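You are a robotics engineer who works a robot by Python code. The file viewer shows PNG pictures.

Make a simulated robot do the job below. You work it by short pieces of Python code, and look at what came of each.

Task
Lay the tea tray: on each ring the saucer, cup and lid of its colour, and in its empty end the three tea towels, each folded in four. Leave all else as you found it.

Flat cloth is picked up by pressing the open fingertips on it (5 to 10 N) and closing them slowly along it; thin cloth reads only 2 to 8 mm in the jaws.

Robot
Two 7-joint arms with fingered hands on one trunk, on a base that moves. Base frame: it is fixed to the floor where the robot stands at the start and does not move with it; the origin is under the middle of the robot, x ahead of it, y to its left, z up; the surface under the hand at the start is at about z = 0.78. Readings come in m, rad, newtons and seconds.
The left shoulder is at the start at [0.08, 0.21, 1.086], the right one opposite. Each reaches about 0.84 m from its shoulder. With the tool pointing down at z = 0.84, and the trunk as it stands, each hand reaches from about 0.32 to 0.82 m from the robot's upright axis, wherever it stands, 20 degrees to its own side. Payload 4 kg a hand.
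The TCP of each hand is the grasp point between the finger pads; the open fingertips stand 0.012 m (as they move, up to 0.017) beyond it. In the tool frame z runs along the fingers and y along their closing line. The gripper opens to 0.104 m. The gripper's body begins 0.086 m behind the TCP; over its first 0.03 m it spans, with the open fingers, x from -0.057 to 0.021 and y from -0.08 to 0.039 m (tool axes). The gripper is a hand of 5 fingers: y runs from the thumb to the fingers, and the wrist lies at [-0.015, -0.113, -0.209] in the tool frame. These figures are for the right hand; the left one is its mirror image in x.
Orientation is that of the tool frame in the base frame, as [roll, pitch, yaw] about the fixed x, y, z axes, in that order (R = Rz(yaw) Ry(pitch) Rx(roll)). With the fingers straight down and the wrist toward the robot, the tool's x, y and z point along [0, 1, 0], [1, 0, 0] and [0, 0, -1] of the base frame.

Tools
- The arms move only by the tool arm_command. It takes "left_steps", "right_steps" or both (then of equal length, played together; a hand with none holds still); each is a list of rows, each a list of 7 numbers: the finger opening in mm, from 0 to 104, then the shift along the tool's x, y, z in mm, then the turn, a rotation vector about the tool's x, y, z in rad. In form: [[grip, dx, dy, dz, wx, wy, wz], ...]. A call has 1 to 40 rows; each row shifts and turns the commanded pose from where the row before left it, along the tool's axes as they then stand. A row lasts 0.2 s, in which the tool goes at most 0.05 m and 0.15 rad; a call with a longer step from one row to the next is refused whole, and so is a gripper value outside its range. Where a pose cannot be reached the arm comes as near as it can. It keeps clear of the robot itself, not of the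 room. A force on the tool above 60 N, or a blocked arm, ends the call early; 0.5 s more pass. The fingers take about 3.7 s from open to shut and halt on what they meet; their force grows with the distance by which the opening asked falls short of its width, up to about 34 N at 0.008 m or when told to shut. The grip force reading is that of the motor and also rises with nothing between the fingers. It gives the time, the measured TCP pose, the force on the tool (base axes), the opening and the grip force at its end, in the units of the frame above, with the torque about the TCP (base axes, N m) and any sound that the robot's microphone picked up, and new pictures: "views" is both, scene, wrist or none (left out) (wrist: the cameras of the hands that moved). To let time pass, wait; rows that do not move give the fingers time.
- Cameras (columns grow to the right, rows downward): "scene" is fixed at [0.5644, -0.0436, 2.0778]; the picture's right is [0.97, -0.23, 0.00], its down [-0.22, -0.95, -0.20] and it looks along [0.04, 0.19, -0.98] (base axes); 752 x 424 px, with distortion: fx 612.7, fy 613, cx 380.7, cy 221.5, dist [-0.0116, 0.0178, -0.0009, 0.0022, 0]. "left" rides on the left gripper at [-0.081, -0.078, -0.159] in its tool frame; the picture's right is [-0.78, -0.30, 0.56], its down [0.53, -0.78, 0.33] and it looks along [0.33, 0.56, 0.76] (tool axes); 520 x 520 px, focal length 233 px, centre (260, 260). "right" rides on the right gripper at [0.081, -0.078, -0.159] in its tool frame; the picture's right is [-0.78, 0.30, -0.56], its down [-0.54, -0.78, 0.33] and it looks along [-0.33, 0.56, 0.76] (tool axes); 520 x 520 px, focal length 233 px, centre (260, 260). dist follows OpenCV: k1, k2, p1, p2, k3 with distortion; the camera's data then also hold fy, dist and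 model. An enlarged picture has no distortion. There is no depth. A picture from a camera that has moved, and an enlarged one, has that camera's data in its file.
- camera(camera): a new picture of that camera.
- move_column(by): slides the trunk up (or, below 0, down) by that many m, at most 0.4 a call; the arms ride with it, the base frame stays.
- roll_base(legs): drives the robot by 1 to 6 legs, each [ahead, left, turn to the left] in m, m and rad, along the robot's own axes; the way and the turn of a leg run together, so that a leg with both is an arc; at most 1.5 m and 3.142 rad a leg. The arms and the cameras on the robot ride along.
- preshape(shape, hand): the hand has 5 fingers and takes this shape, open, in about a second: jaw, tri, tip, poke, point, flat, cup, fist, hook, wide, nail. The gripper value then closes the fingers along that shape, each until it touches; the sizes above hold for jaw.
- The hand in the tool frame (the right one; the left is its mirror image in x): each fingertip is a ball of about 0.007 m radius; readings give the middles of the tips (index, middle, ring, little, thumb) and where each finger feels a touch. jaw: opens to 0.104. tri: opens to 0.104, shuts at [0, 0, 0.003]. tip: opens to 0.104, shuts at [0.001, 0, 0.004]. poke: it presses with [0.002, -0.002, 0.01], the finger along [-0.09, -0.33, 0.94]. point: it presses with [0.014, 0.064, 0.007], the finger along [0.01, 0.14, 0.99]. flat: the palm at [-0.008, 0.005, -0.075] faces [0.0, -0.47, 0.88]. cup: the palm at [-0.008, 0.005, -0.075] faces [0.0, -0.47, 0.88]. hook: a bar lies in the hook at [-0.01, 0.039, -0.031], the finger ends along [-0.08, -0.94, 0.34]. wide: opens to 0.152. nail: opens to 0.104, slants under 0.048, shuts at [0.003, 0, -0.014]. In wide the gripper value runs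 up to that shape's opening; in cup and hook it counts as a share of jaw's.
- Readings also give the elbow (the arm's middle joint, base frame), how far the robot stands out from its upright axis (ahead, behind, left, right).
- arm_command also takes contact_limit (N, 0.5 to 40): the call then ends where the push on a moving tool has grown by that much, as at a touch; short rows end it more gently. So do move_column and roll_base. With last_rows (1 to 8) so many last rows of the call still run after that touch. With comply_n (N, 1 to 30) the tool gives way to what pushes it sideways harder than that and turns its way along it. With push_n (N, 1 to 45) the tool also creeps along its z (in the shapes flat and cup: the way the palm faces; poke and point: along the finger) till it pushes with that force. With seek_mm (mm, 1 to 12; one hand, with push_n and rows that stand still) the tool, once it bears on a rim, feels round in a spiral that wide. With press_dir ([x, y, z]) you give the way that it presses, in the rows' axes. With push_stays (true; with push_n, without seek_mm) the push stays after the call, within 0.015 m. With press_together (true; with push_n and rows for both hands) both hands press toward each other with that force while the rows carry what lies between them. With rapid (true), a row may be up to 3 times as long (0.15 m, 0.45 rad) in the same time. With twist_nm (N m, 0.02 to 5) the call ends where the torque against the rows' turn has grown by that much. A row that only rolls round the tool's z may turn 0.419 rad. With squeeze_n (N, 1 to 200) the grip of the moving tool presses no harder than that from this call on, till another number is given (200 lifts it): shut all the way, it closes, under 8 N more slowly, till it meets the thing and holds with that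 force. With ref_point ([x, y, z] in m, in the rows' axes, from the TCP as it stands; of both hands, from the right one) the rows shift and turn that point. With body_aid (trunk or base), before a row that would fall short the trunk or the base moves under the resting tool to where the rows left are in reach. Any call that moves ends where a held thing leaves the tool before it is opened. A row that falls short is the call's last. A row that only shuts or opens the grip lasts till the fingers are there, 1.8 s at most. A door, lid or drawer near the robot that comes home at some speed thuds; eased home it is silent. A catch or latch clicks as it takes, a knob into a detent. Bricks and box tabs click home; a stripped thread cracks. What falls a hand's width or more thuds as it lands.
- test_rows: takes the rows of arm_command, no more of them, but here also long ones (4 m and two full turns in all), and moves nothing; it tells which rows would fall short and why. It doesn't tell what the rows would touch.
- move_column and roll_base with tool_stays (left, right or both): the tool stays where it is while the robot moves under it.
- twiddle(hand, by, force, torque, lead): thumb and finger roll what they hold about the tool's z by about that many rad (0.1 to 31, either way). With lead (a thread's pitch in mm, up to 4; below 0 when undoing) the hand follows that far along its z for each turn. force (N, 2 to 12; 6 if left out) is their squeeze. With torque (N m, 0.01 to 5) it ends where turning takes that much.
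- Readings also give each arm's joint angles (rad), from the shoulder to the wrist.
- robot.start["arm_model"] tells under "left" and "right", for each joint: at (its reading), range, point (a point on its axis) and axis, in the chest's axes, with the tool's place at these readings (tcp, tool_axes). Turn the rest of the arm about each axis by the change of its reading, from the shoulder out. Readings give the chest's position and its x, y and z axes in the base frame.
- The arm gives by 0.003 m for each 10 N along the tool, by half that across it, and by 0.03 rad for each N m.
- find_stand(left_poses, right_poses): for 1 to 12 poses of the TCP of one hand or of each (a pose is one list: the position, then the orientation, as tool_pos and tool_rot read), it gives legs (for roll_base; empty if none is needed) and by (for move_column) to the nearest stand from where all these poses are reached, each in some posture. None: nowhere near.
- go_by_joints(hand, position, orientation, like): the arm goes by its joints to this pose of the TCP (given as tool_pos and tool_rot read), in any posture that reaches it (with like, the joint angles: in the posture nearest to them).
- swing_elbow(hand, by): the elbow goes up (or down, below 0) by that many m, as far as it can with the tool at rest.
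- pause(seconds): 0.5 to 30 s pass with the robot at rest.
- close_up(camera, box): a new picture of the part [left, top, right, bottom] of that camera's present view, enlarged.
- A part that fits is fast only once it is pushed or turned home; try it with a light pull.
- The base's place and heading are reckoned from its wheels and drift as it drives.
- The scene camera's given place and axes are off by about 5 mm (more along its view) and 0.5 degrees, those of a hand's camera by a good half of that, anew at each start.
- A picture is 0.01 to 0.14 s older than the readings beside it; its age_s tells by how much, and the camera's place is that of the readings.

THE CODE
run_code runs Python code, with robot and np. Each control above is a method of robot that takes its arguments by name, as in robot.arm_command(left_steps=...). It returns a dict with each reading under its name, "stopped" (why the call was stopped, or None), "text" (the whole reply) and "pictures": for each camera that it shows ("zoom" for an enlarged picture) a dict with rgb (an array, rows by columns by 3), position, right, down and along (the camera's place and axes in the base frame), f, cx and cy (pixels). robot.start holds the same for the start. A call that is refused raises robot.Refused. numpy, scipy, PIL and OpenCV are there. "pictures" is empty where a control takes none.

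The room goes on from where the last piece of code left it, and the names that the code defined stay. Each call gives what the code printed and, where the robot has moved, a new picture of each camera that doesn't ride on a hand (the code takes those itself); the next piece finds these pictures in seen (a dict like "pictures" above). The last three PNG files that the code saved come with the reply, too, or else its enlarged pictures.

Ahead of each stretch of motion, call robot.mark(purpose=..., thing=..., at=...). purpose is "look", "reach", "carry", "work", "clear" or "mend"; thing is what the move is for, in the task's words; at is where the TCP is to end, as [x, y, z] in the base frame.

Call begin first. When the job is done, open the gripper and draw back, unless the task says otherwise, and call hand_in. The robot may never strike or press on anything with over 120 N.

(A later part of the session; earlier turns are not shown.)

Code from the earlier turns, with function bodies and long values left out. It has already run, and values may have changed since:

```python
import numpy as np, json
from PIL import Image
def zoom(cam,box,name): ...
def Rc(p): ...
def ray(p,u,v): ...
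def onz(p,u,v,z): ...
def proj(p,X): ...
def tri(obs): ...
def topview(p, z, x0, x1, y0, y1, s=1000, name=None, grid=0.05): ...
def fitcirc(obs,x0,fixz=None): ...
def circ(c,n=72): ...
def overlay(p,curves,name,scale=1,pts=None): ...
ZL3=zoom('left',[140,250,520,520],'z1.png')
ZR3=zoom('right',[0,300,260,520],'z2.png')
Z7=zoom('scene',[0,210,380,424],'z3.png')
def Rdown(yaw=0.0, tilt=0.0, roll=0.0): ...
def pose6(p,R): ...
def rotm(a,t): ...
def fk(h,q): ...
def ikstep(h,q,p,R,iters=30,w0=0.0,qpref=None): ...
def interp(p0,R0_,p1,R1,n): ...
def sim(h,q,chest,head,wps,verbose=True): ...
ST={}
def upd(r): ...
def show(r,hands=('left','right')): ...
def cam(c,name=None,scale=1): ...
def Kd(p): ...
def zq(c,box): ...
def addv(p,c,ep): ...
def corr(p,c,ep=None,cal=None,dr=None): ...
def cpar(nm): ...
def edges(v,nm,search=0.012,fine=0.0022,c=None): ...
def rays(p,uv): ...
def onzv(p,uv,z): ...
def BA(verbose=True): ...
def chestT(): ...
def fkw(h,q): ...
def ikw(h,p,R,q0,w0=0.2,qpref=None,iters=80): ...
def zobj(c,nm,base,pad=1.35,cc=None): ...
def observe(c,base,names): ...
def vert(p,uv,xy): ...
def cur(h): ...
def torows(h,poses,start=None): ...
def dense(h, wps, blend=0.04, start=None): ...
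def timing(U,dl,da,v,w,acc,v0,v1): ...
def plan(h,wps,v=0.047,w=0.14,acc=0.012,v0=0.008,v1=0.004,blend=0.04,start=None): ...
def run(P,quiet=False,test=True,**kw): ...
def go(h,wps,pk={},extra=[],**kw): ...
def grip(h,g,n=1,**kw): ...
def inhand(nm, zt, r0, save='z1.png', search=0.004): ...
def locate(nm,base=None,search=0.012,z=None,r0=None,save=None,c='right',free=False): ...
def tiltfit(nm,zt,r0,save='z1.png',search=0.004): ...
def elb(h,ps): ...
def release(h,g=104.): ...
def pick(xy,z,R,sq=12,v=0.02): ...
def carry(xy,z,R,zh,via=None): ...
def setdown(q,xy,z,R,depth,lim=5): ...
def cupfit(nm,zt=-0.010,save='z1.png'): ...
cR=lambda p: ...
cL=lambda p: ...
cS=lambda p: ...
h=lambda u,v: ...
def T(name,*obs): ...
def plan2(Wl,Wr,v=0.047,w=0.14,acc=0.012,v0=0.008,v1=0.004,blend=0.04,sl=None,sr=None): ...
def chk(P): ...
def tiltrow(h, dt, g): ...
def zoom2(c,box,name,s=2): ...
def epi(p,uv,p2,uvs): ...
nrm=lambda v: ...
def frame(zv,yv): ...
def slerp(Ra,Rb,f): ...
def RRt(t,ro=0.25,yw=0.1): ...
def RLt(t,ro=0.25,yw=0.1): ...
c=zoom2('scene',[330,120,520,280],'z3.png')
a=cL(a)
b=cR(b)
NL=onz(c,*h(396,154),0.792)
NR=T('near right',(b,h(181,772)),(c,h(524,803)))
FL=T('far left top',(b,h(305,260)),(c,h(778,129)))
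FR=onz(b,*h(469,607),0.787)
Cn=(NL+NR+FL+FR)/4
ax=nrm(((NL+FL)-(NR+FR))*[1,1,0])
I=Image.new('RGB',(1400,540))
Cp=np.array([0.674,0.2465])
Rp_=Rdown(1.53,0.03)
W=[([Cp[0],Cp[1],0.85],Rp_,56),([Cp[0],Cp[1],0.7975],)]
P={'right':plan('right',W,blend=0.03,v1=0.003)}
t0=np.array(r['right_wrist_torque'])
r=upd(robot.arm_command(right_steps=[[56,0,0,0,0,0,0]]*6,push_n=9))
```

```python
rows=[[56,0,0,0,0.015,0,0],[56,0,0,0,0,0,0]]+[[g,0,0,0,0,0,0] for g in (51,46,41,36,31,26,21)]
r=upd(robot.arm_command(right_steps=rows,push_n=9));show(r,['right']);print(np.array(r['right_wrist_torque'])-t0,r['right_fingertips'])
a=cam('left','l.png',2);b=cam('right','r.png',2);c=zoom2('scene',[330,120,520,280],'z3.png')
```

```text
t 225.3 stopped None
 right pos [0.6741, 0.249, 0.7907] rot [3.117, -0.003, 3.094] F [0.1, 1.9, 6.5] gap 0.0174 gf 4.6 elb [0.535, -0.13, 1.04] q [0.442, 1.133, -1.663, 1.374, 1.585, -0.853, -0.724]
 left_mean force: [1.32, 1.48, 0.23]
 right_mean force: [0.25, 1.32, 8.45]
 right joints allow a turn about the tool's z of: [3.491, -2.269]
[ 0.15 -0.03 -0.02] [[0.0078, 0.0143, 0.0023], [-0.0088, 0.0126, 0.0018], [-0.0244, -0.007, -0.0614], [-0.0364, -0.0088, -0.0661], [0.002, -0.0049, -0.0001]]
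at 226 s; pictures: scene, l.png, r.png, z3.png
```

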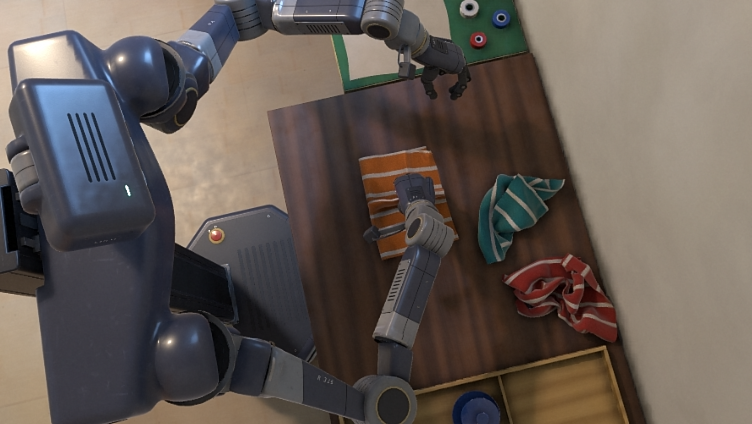

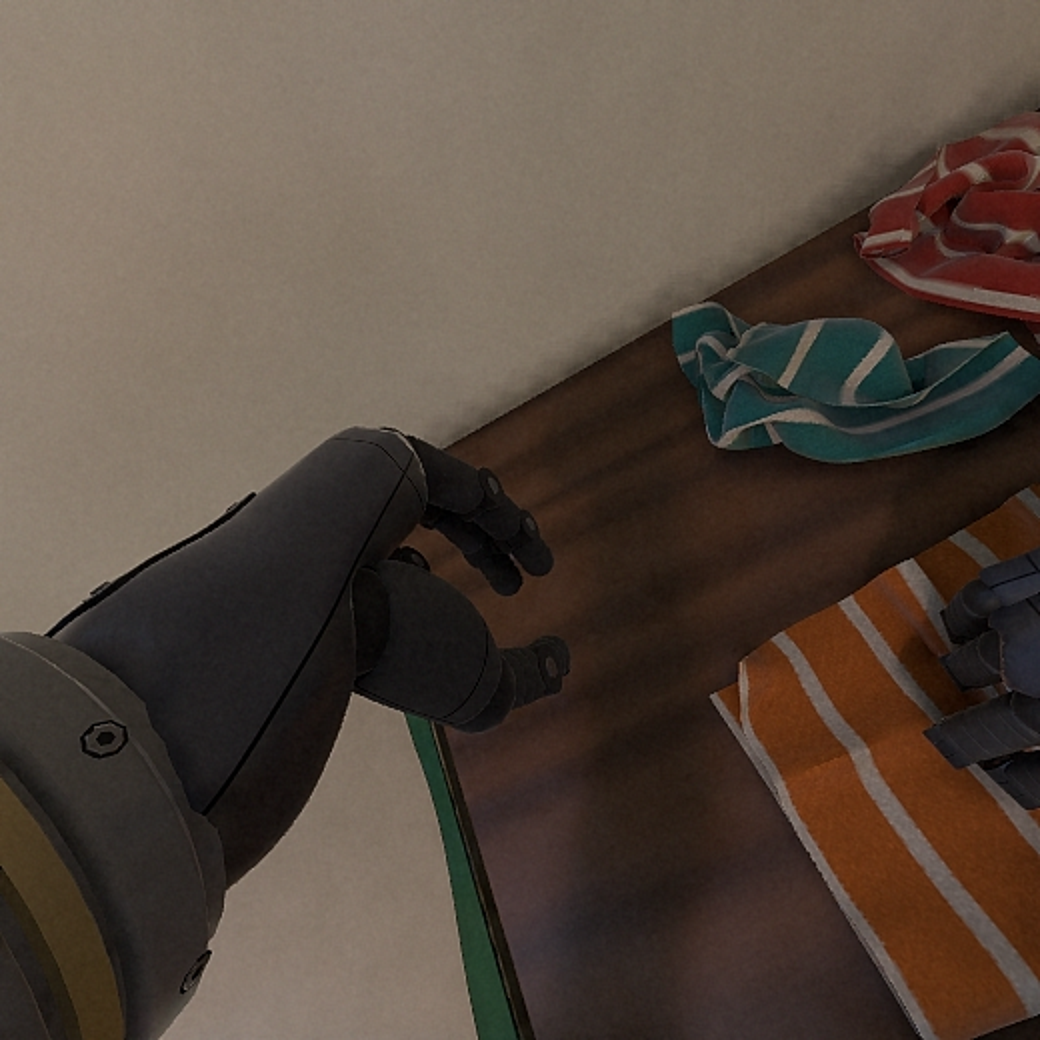

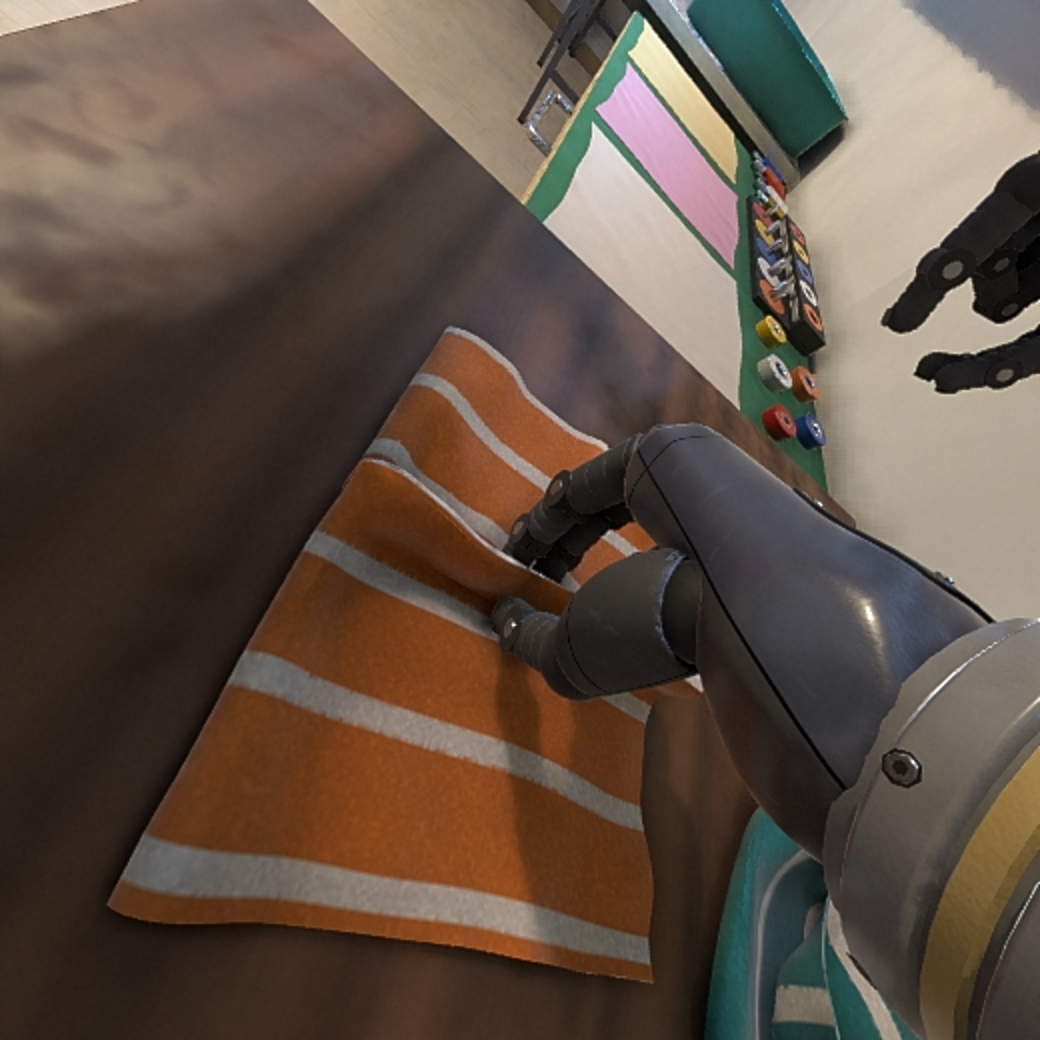

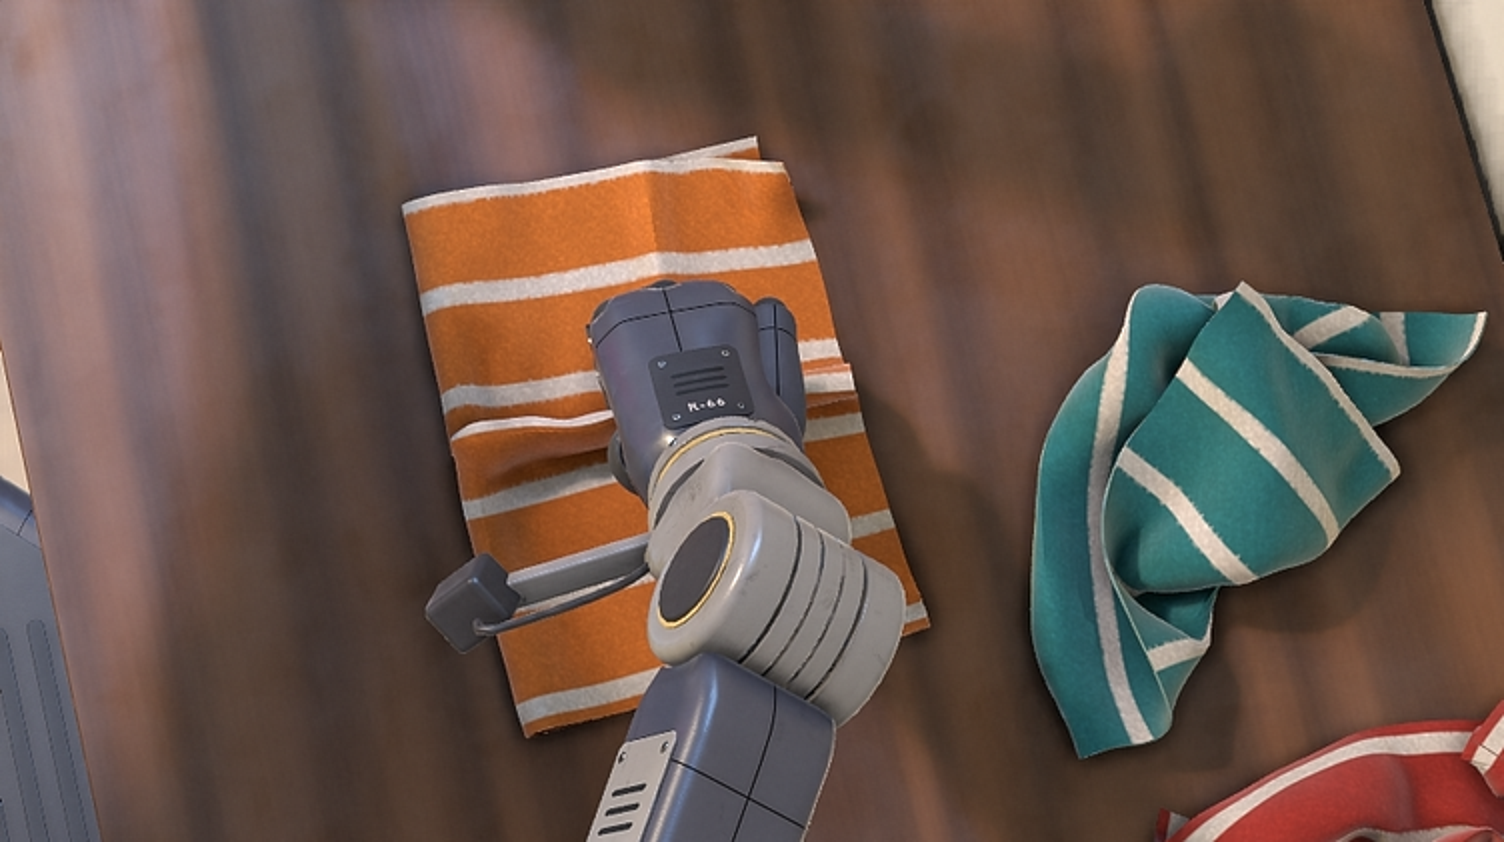

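```python
r=grip('right',0,squeeze_n=22)
robot.mark(purpose='work',thing='orange tea towel, second fold',at=[0.69,0.23,0.96])
p,R=cur('right')
r=go('right',[([p[0],p[1],0.90],Rdown(1.53,0.0)),([0.69,0.23,0.96],Rdown(1.35,0.0))],pk=dict(v=0.025,acc=0.005,v0=0.004))
a=cam('left','l.png',2);b=cam('right','r.png',2);c=zoom2('scene',[330,120,520,280],'z3.png')
```

```text
t 226.5 stopped None
 right pos [0.6744, 0.2488, 0.791] rot [3.117, -0.002, 3.094] F [1.0, 1.7, 6.1] gap 0.0111 gf 21.7 elb [0.535, -0.13, 1.04] q [0.442, 1.133, -1.663, 1.374, 1.585, -0.852, -0.724]
 left_mean force: [1.17, 1.57, -0.41]
 right_mean force: [0.95, 1.61, 6.49]
 right joints allow a turn about the tool's z of: [3.491, -2.269]
 tips [[0.0096, 0.0119, 0.0036], [-0.0092, 0.0118, 0.0021], [-0.0254, -0.0055, -0.0647], [-0.037, -0.0061, -0.0692], [0.0017, -0.0034, 0.0004]]
t 229.1 stopped None
 right pos [0.6893, 0.2296, 0.9571] rot [-3.136, -0.002, 2.925] F [0.0, 0.6, 0.7] gap 0.0075 gf 22.4 elb [0.55, -0.155, 1.136] q [0.496, 1.484, -1.468, 1.567, 1.676, -1.059, -0.328]
 right joints allow a turn about the tool's z of: [3.491, -2.443]
at 231 s; pictures: scene, l.png, r.png, z3.png
```

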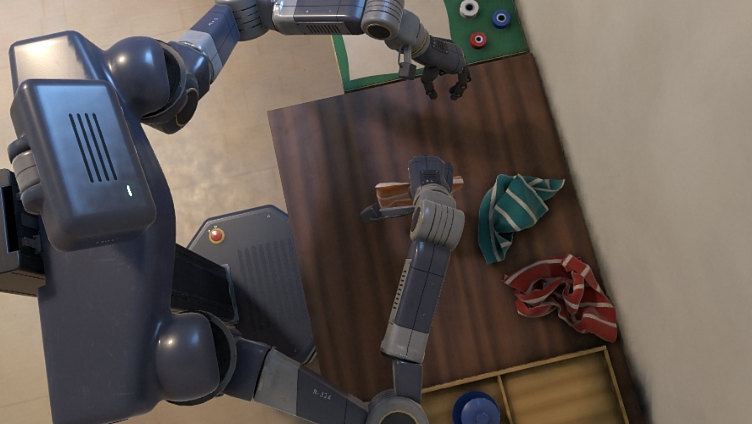

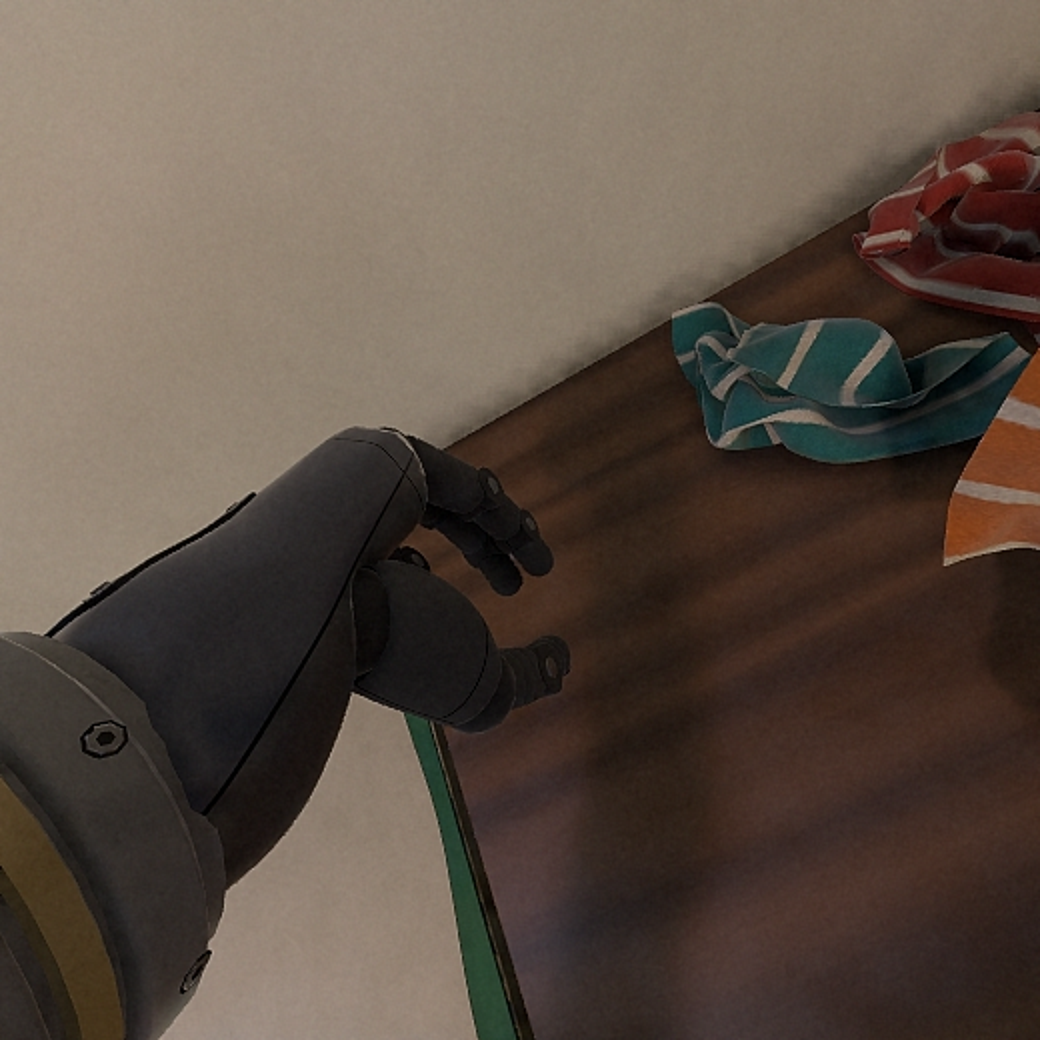

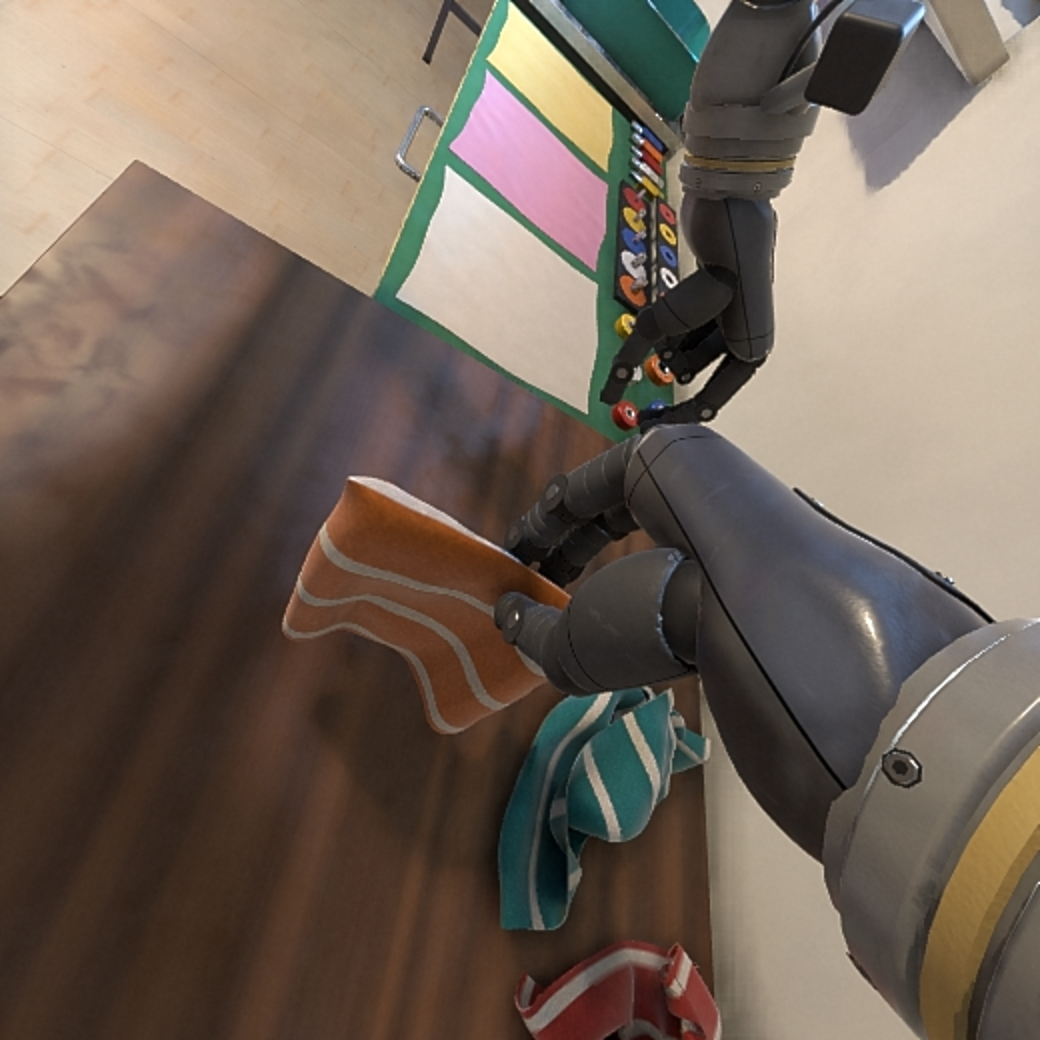

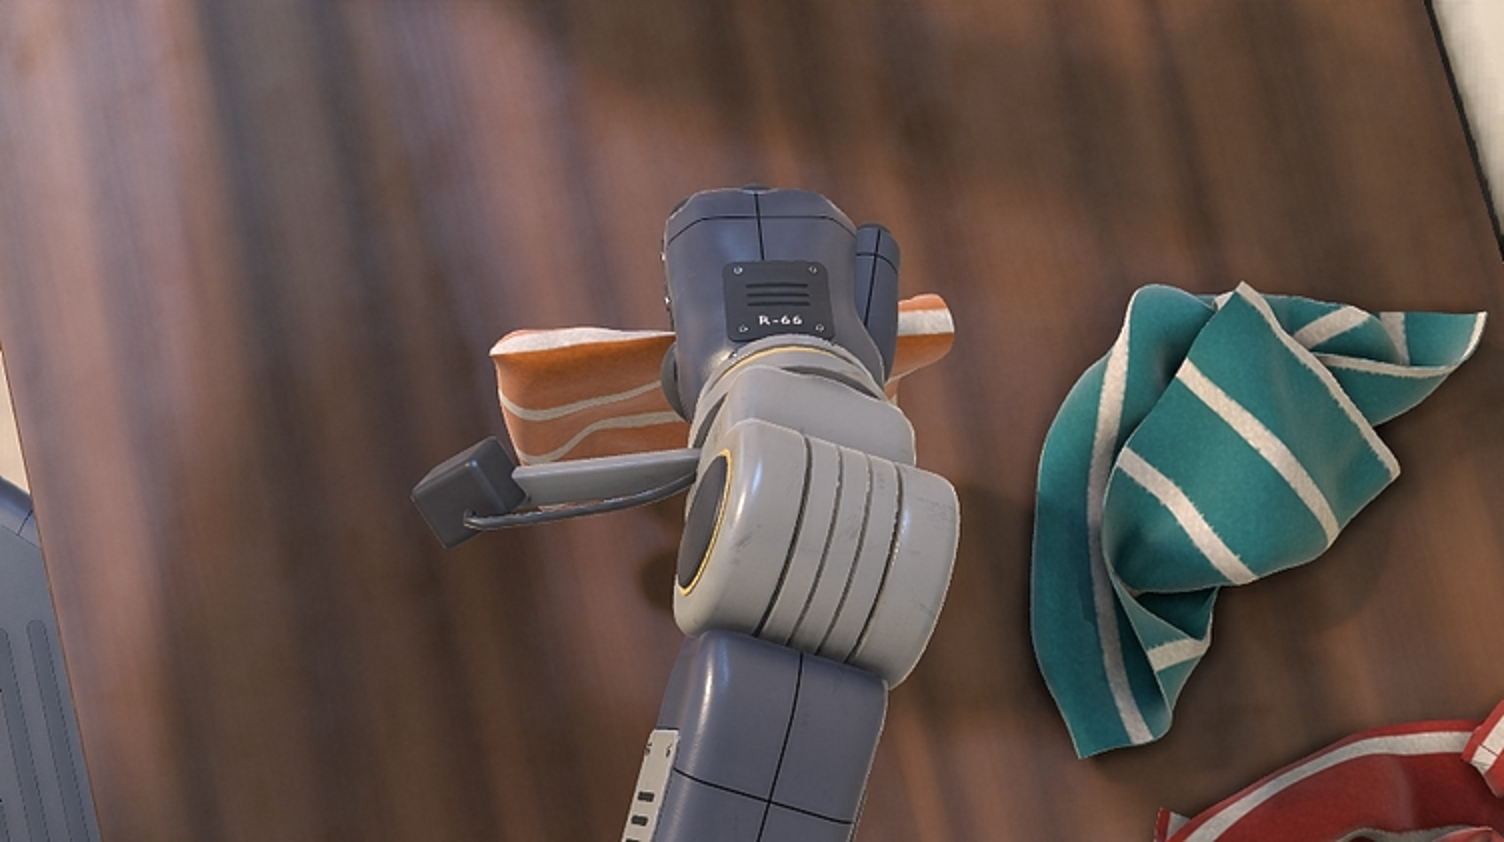

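```python
robot.mark(purpose='carry',thing='orange tea towel',at=[0.85,-0.246,0.815])
W=[([0.78,0.05,1.0],Rdown(0.7,0.15)),([0.92,-0.22,0.99],Rdown(0.05,0.4)),([0.955,-0.246,0.935],Rdown(0.0,0.5))]
P={'right':plan('right',W,v=0.04,acc=0.006,v0=0.004,v1=0.003,blend=0.08)};chk(P);r=run(P)
b=cam('right','r.png',2);c=zoom2('scene',[470,320,660,424],'z3.png')
```

```text
20 rows: every row is in reach
right elbow y -0.27..-0.16 zmin 1.07 end [ 0.46 -0.23  1.07] [ 0.92  1.26 -1.3   0.8   1.5  -0.42 -0.38] err 0.000
t 235.9 stopped None
 right pos [0.9564, -0.246, 0.9369] rot [2.634, 0.006, 1.573] F [-0.5, 0.1, 1.0] gap 0.0072 gf 21.8 elb [0.453, -0.233, 1.066] q [0.922, 1.25, -1.285, 0.806, 1.494, -0.417, -0.391]
 right joints allow a turn about the tool's z of: [0.0, 0.0]
at 237 s; pictures: scene, r.png, z3.png
```

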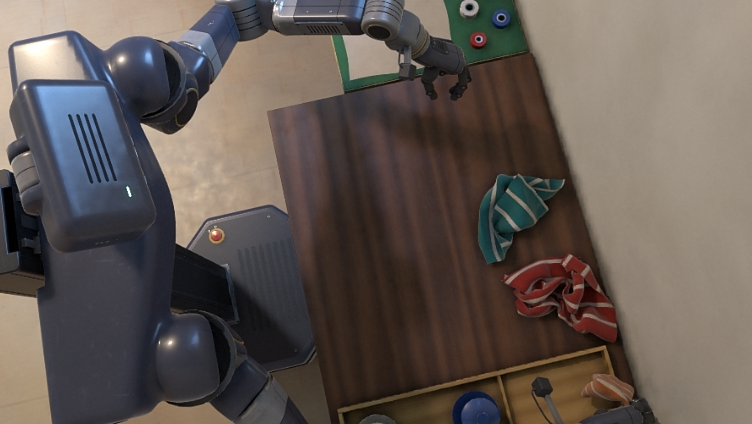

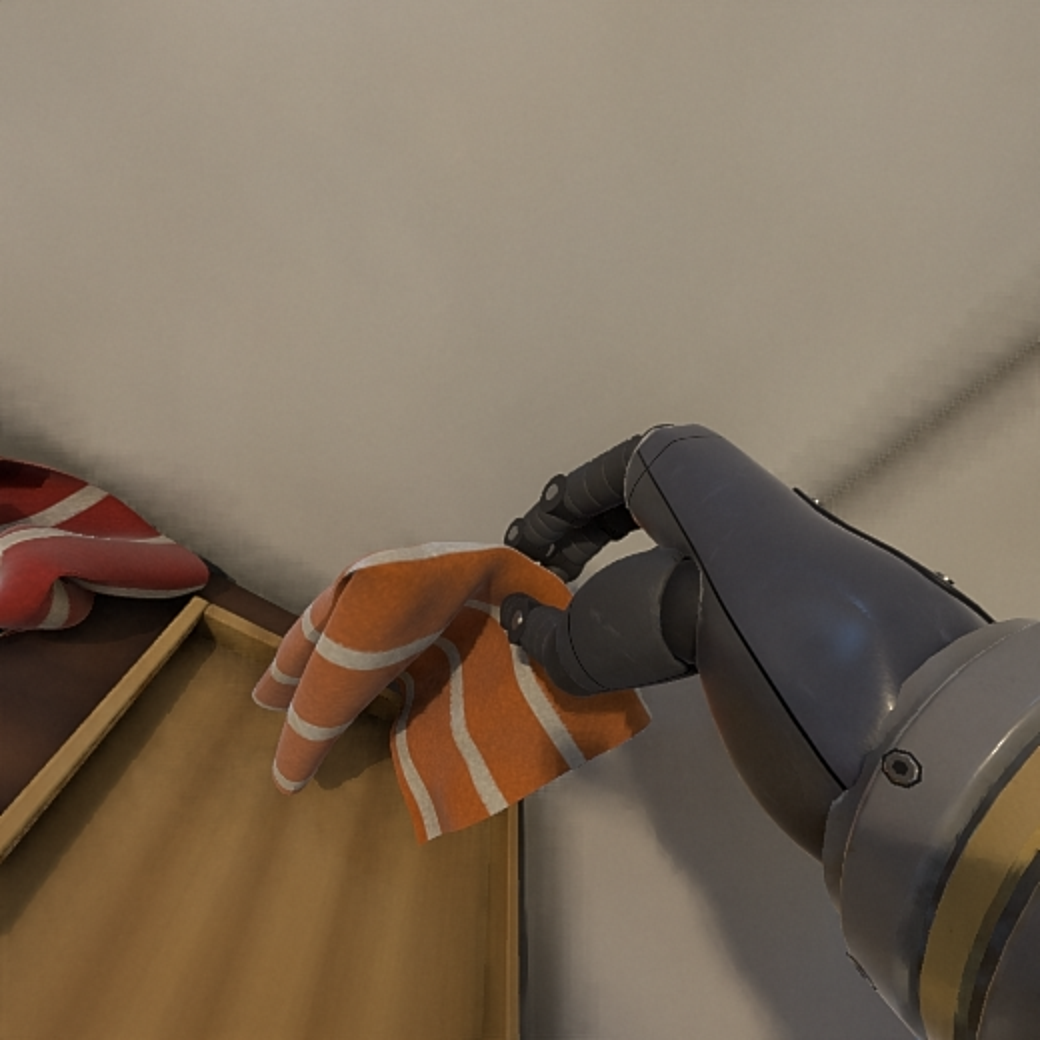

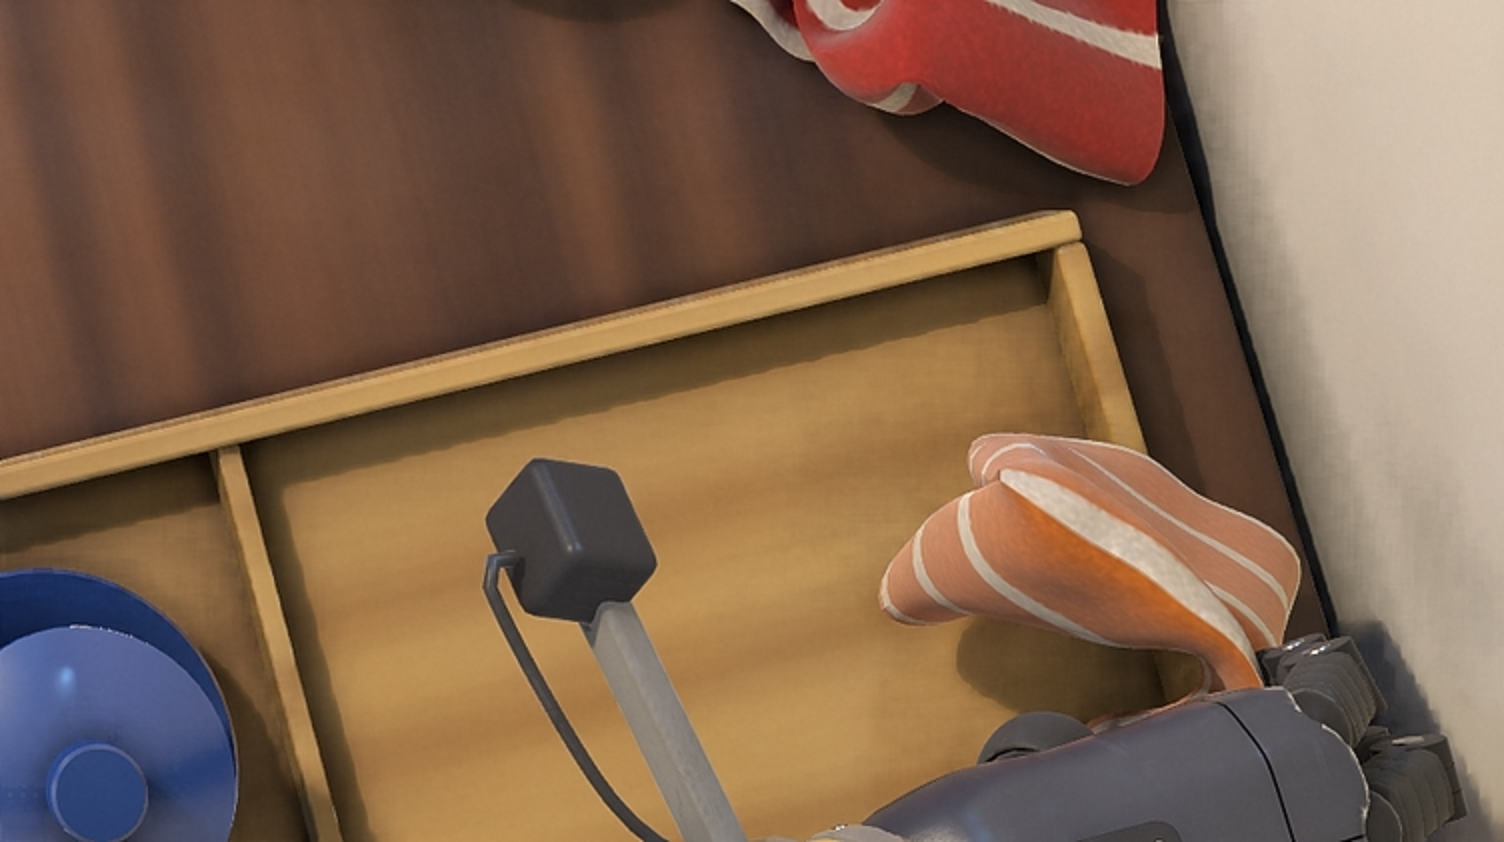

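```python
z7=cS(Z7);zr3=corr(ZR3,'right',0);zl3=corr(ZL3,'left',0)
s1=T('screw',(z7,(508,236)),(zr3,(47,360)));s2=T('screw',(z7,(513,249)),(zr3,(64,359)))
zt=s1[2]
for uv in [(432,152),(525,238),(580,340),(300,180),(530,421)]: print(uv,onz(z7,*uv,zt).round(3),onz(z7,*uv,zt-0.1).round(3))
for uv in [(97,297),(215,333),(248,505)]: print(uv,onz(zr3,*uv,zt).round(3),onz(zr3,*uv,zt-0.1).round(3))
print('leg foot',[onz(zl3,*uv,0.0).round(3) for uv in [(304,290),(300,279),(296,293)]])
sc=cS(cam('scene'));print([onz(sc,*uv,zt).round(3) for uv in [(272,205),(288,212),(207,218),(187,247)]],ST['robot x, y, heading'])
```

```text
screw [0.2005 0.0893 0.2316] [0.0007, 0.0007]
screw [0.1898 0.0729 0.159 ] [0.0012, 0.0012]
(432, 152) [0.111 0.241 0.232] [0.086 0.256 0.132]
(525, 238) [0.226 0.08  0.232] [0.208 0.087 0.132]
(580, 340) [ 0.278 -0.086  0.232] [ 0.262 -0.088  0.132]
(300, 180) [-0.095  0.245  0.232] [-0.13   0.26   0.132]
(530, 421) [ 0.183 -0.183  0.232] [ 0.162 -0.19   0.132]
(97, 297) [0.274 0.084 0.232] [0.259 0.086 0.132]
(215, 333) [ 0.273 -0.081  0.232] [ 0.258 -0.097  0.132]
(248, 505) [ 0.105 -0.24   0.232] [ 0.072 -0.273  0.132]
leg foot [array([0.44 , 0.476, 0.   ]), array([0.472, 0.471, 0.   ]), array([0.441, 0.502, 0.   ])]
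[array([0.32 , 0.454, 0.232]), array([0.364, 0.421, 0.232]), array([0.116, 0.46 , 0.232]), array([0.04 , 0.384, 0.232])] [0.214, 0.2133, 0.006]
at 237 s; pictures: none, as the robot has not moved
```

```python
r=upd(robot.roll_base(legs=[[0.07,-0.01,0.0]],tool_stays='right'));show(r);print(r['robot x, y, heading'],r['stands out'])
P={'right':plan('right',[([0.955,-0.247,0.93],Rdown(0.0,-0.12))],w=0.1)};chk(P);r=run(P)
b=cam('right','r.png',2);c=zoom2('scene',[470,320,660,424],'z3.png')
```

```text
t 238.7 stopped None
 left pos [0.8622, 0.4099, 0.9195] rot [-3.14, 0.299, 1.474] F [1.3, 1.7, 1.0] gap 0.0237 gf 0.0 elb [0.506, 0.628, 1.007] q [0.913, 1.04, -1.168, 1.555, 1.03, -1.204, 0.426]
 right pos [0.9577, -0.2449, 0.9364] rot [2.639, -0.002, 1.572] F [1.4, -0.4, 1.0] gap 0.0072 gf 22.7 elb [0.454, -0.272, 1.054] q [1.194, 1.203, -1.403, 1.203, 1.215, -0.435, -0.051]
[0.286, 0.2017, 0.002] [0.7, 0.27, 0.5, 0.54]
10 rows: every row is in reach
right elbow y -0.28..-0.23 zmin 1.06 end [ 0.57 -0.23  1.14] [ 0.78  1.5  -1.41  0.63  1.49 -1.08 -0.18] err 0.000
t 241.4 stopped None
 right pos [0.9549, -0.2463, 0.9304] rot [-3.023, -0.002, 1.571] F [-0.3, 0.3, -1.2] gap 0.0072 gf 22.5 elb [0.565, -0.232, 1.14] q [0.794, 1.496, -1.407, 0.635, 1.487, -1.084, -0.183]
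 right joints allow a turn about the tool's z of: [1.396, -0.349]
at 242 s; pictures: scene, r.png, z3.png
```

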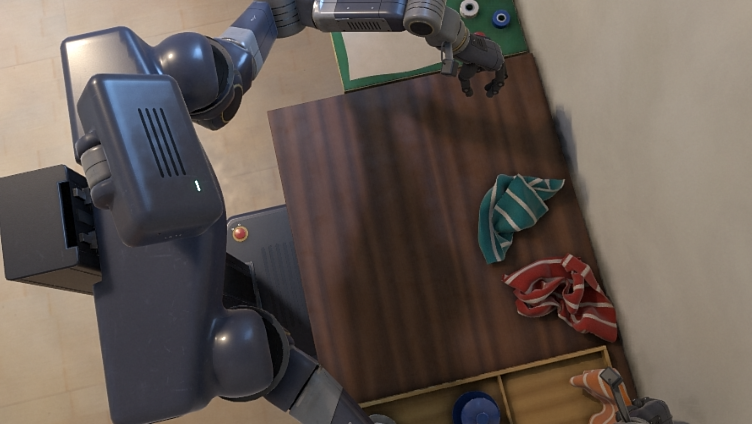

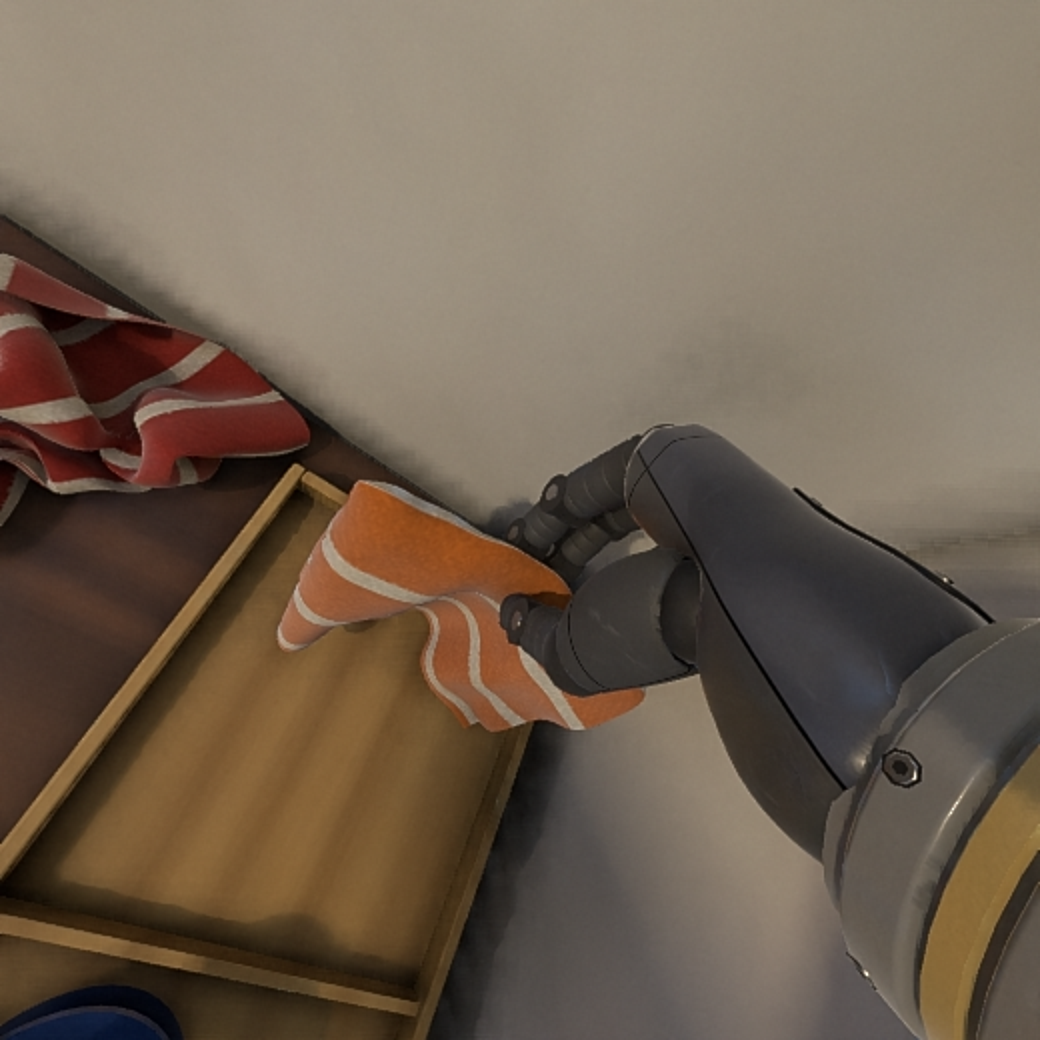

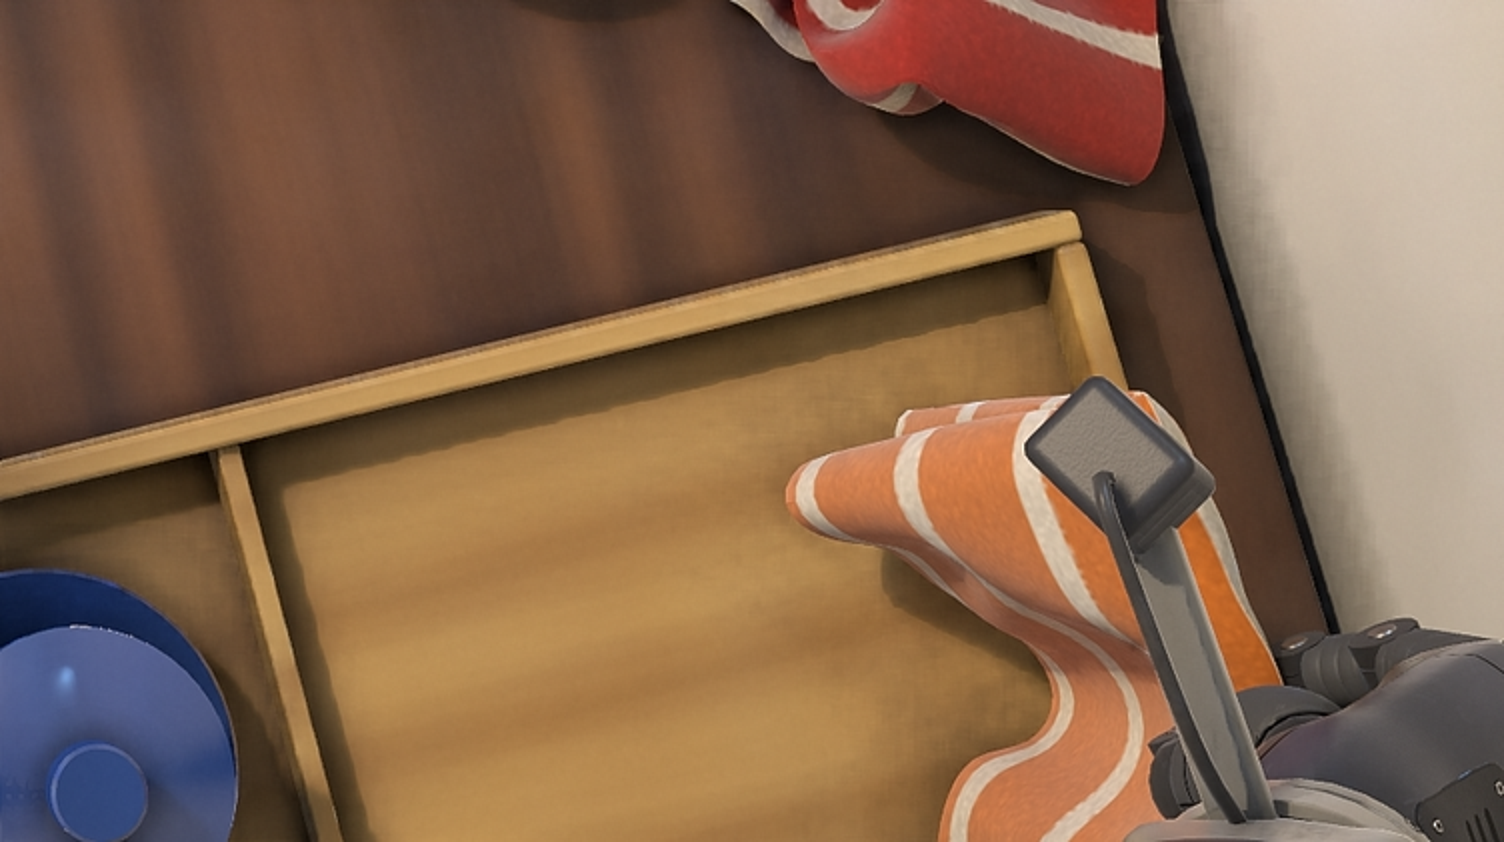

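```python
b=cR(b)
T('flare',(b,h(283,648)),(c,h(787,495)))
T('mid',(b,h(424,612)),(c,h(1035,655)))
T('spine left',(b,h(357,482)),(c,h(1135,395)))
print('tray far-left outer',onz(b,*h(295,463),0.806).round(4),onz(c,*h(1074,211),0.806).round(4))
print('divider right',onz(b,*h(415,1003),0.80).round(4),'divider left',onz(b,*h(0,908),0.80).round(4))
W=[([0.83,-0.247,0.935],Rdown(0,-0.1)),([0.828,-0.247,0.905],),([0.865,-0.247,0.888],),([0.94,-0.247,0.817],Rdown(0,-0.25))]
P={'right':plan('right',W,v=0.025,acc=0.005,v0=0.004,v1=0.003,blend=0.015)};chk(P)
```

```text
flare [ 0.9083 -0.1925  0.802 ] [0.0005, 0.0005]
mid [ 0.9504 -0.2414  0.8391] [0.0045, 0.0045]
spine left [ 0.9454 -0.1711  0.9698] [0.0018, 0.0018]
tray far-left outer [ 1.0023 -0.1405  0.806 ] [ 0.9988 -0.1415  0.806 ]
divider right [ 0.7777 -0.3492  0.8   ] divider left [ 0.7794 -0.1532  0.8   ]
16 rows: every row is in reach
right elbow y -0.30..-0.20 zmin 1.09 end [ 0.59 -0.2   1.09] [ 0.65  1.35 -1.45  0.36  1.5  -1.02 -0.33] err 0.000
at 242 s; pictures: scene
```

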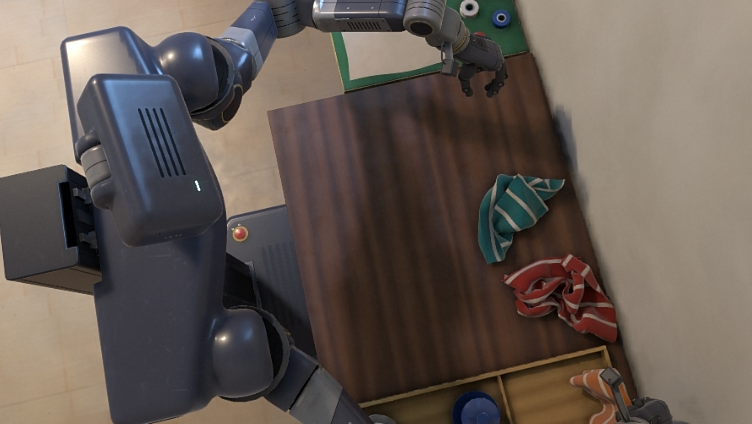

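```python
yT=-0.243
W1=[([0.832,yT,0.937],Rdown(0,-0.1))]
ps=plan('right',W1,v=0.03,acc=0.005,v0=0.004,v1=0.003)
W2=[([0.838,yT,0.912],),([0.872,yT,0.892],),([0.94,yT,0.82],Rdown(0,-0.25))]
ps+=plan('right',W2,v=0.018,acc=0.004,v0=0.004,v1=0.003,blend=0.015,start=ps[-1][:2])
P={'right':ps};chk(P);r=run(P)
b=cam('right','r.png',2);c=zoom2('scene',[470,320,660,424],'z3.png')
```

```text
21 rows: every row is in reach
right elbow y -0.30..-0.20 zmin 1.10 end [ 0.59 -0.2   1.1 ] [ 0.66  1.35 -1.45  0.39  1.49 -1.03 -0.3 ] err 0.000
t 246.7 stopped None
 right pos [0.9405, -0.2431, 0.8203] rot [-2.89, 0.005, 1.574] F [0.4, 1.1, 0.5] gap 0.0072 gf 22.3 elb [0.587, -0.199, 1.095] q [0.66, 1.344, -1.428, 0.393, 1.466, -1.033, -0.304]
 right joints allow a turn about the tool's z of: [1.222, -0.175]
at 247 s; pictures: scene, r.png, z3.png
```

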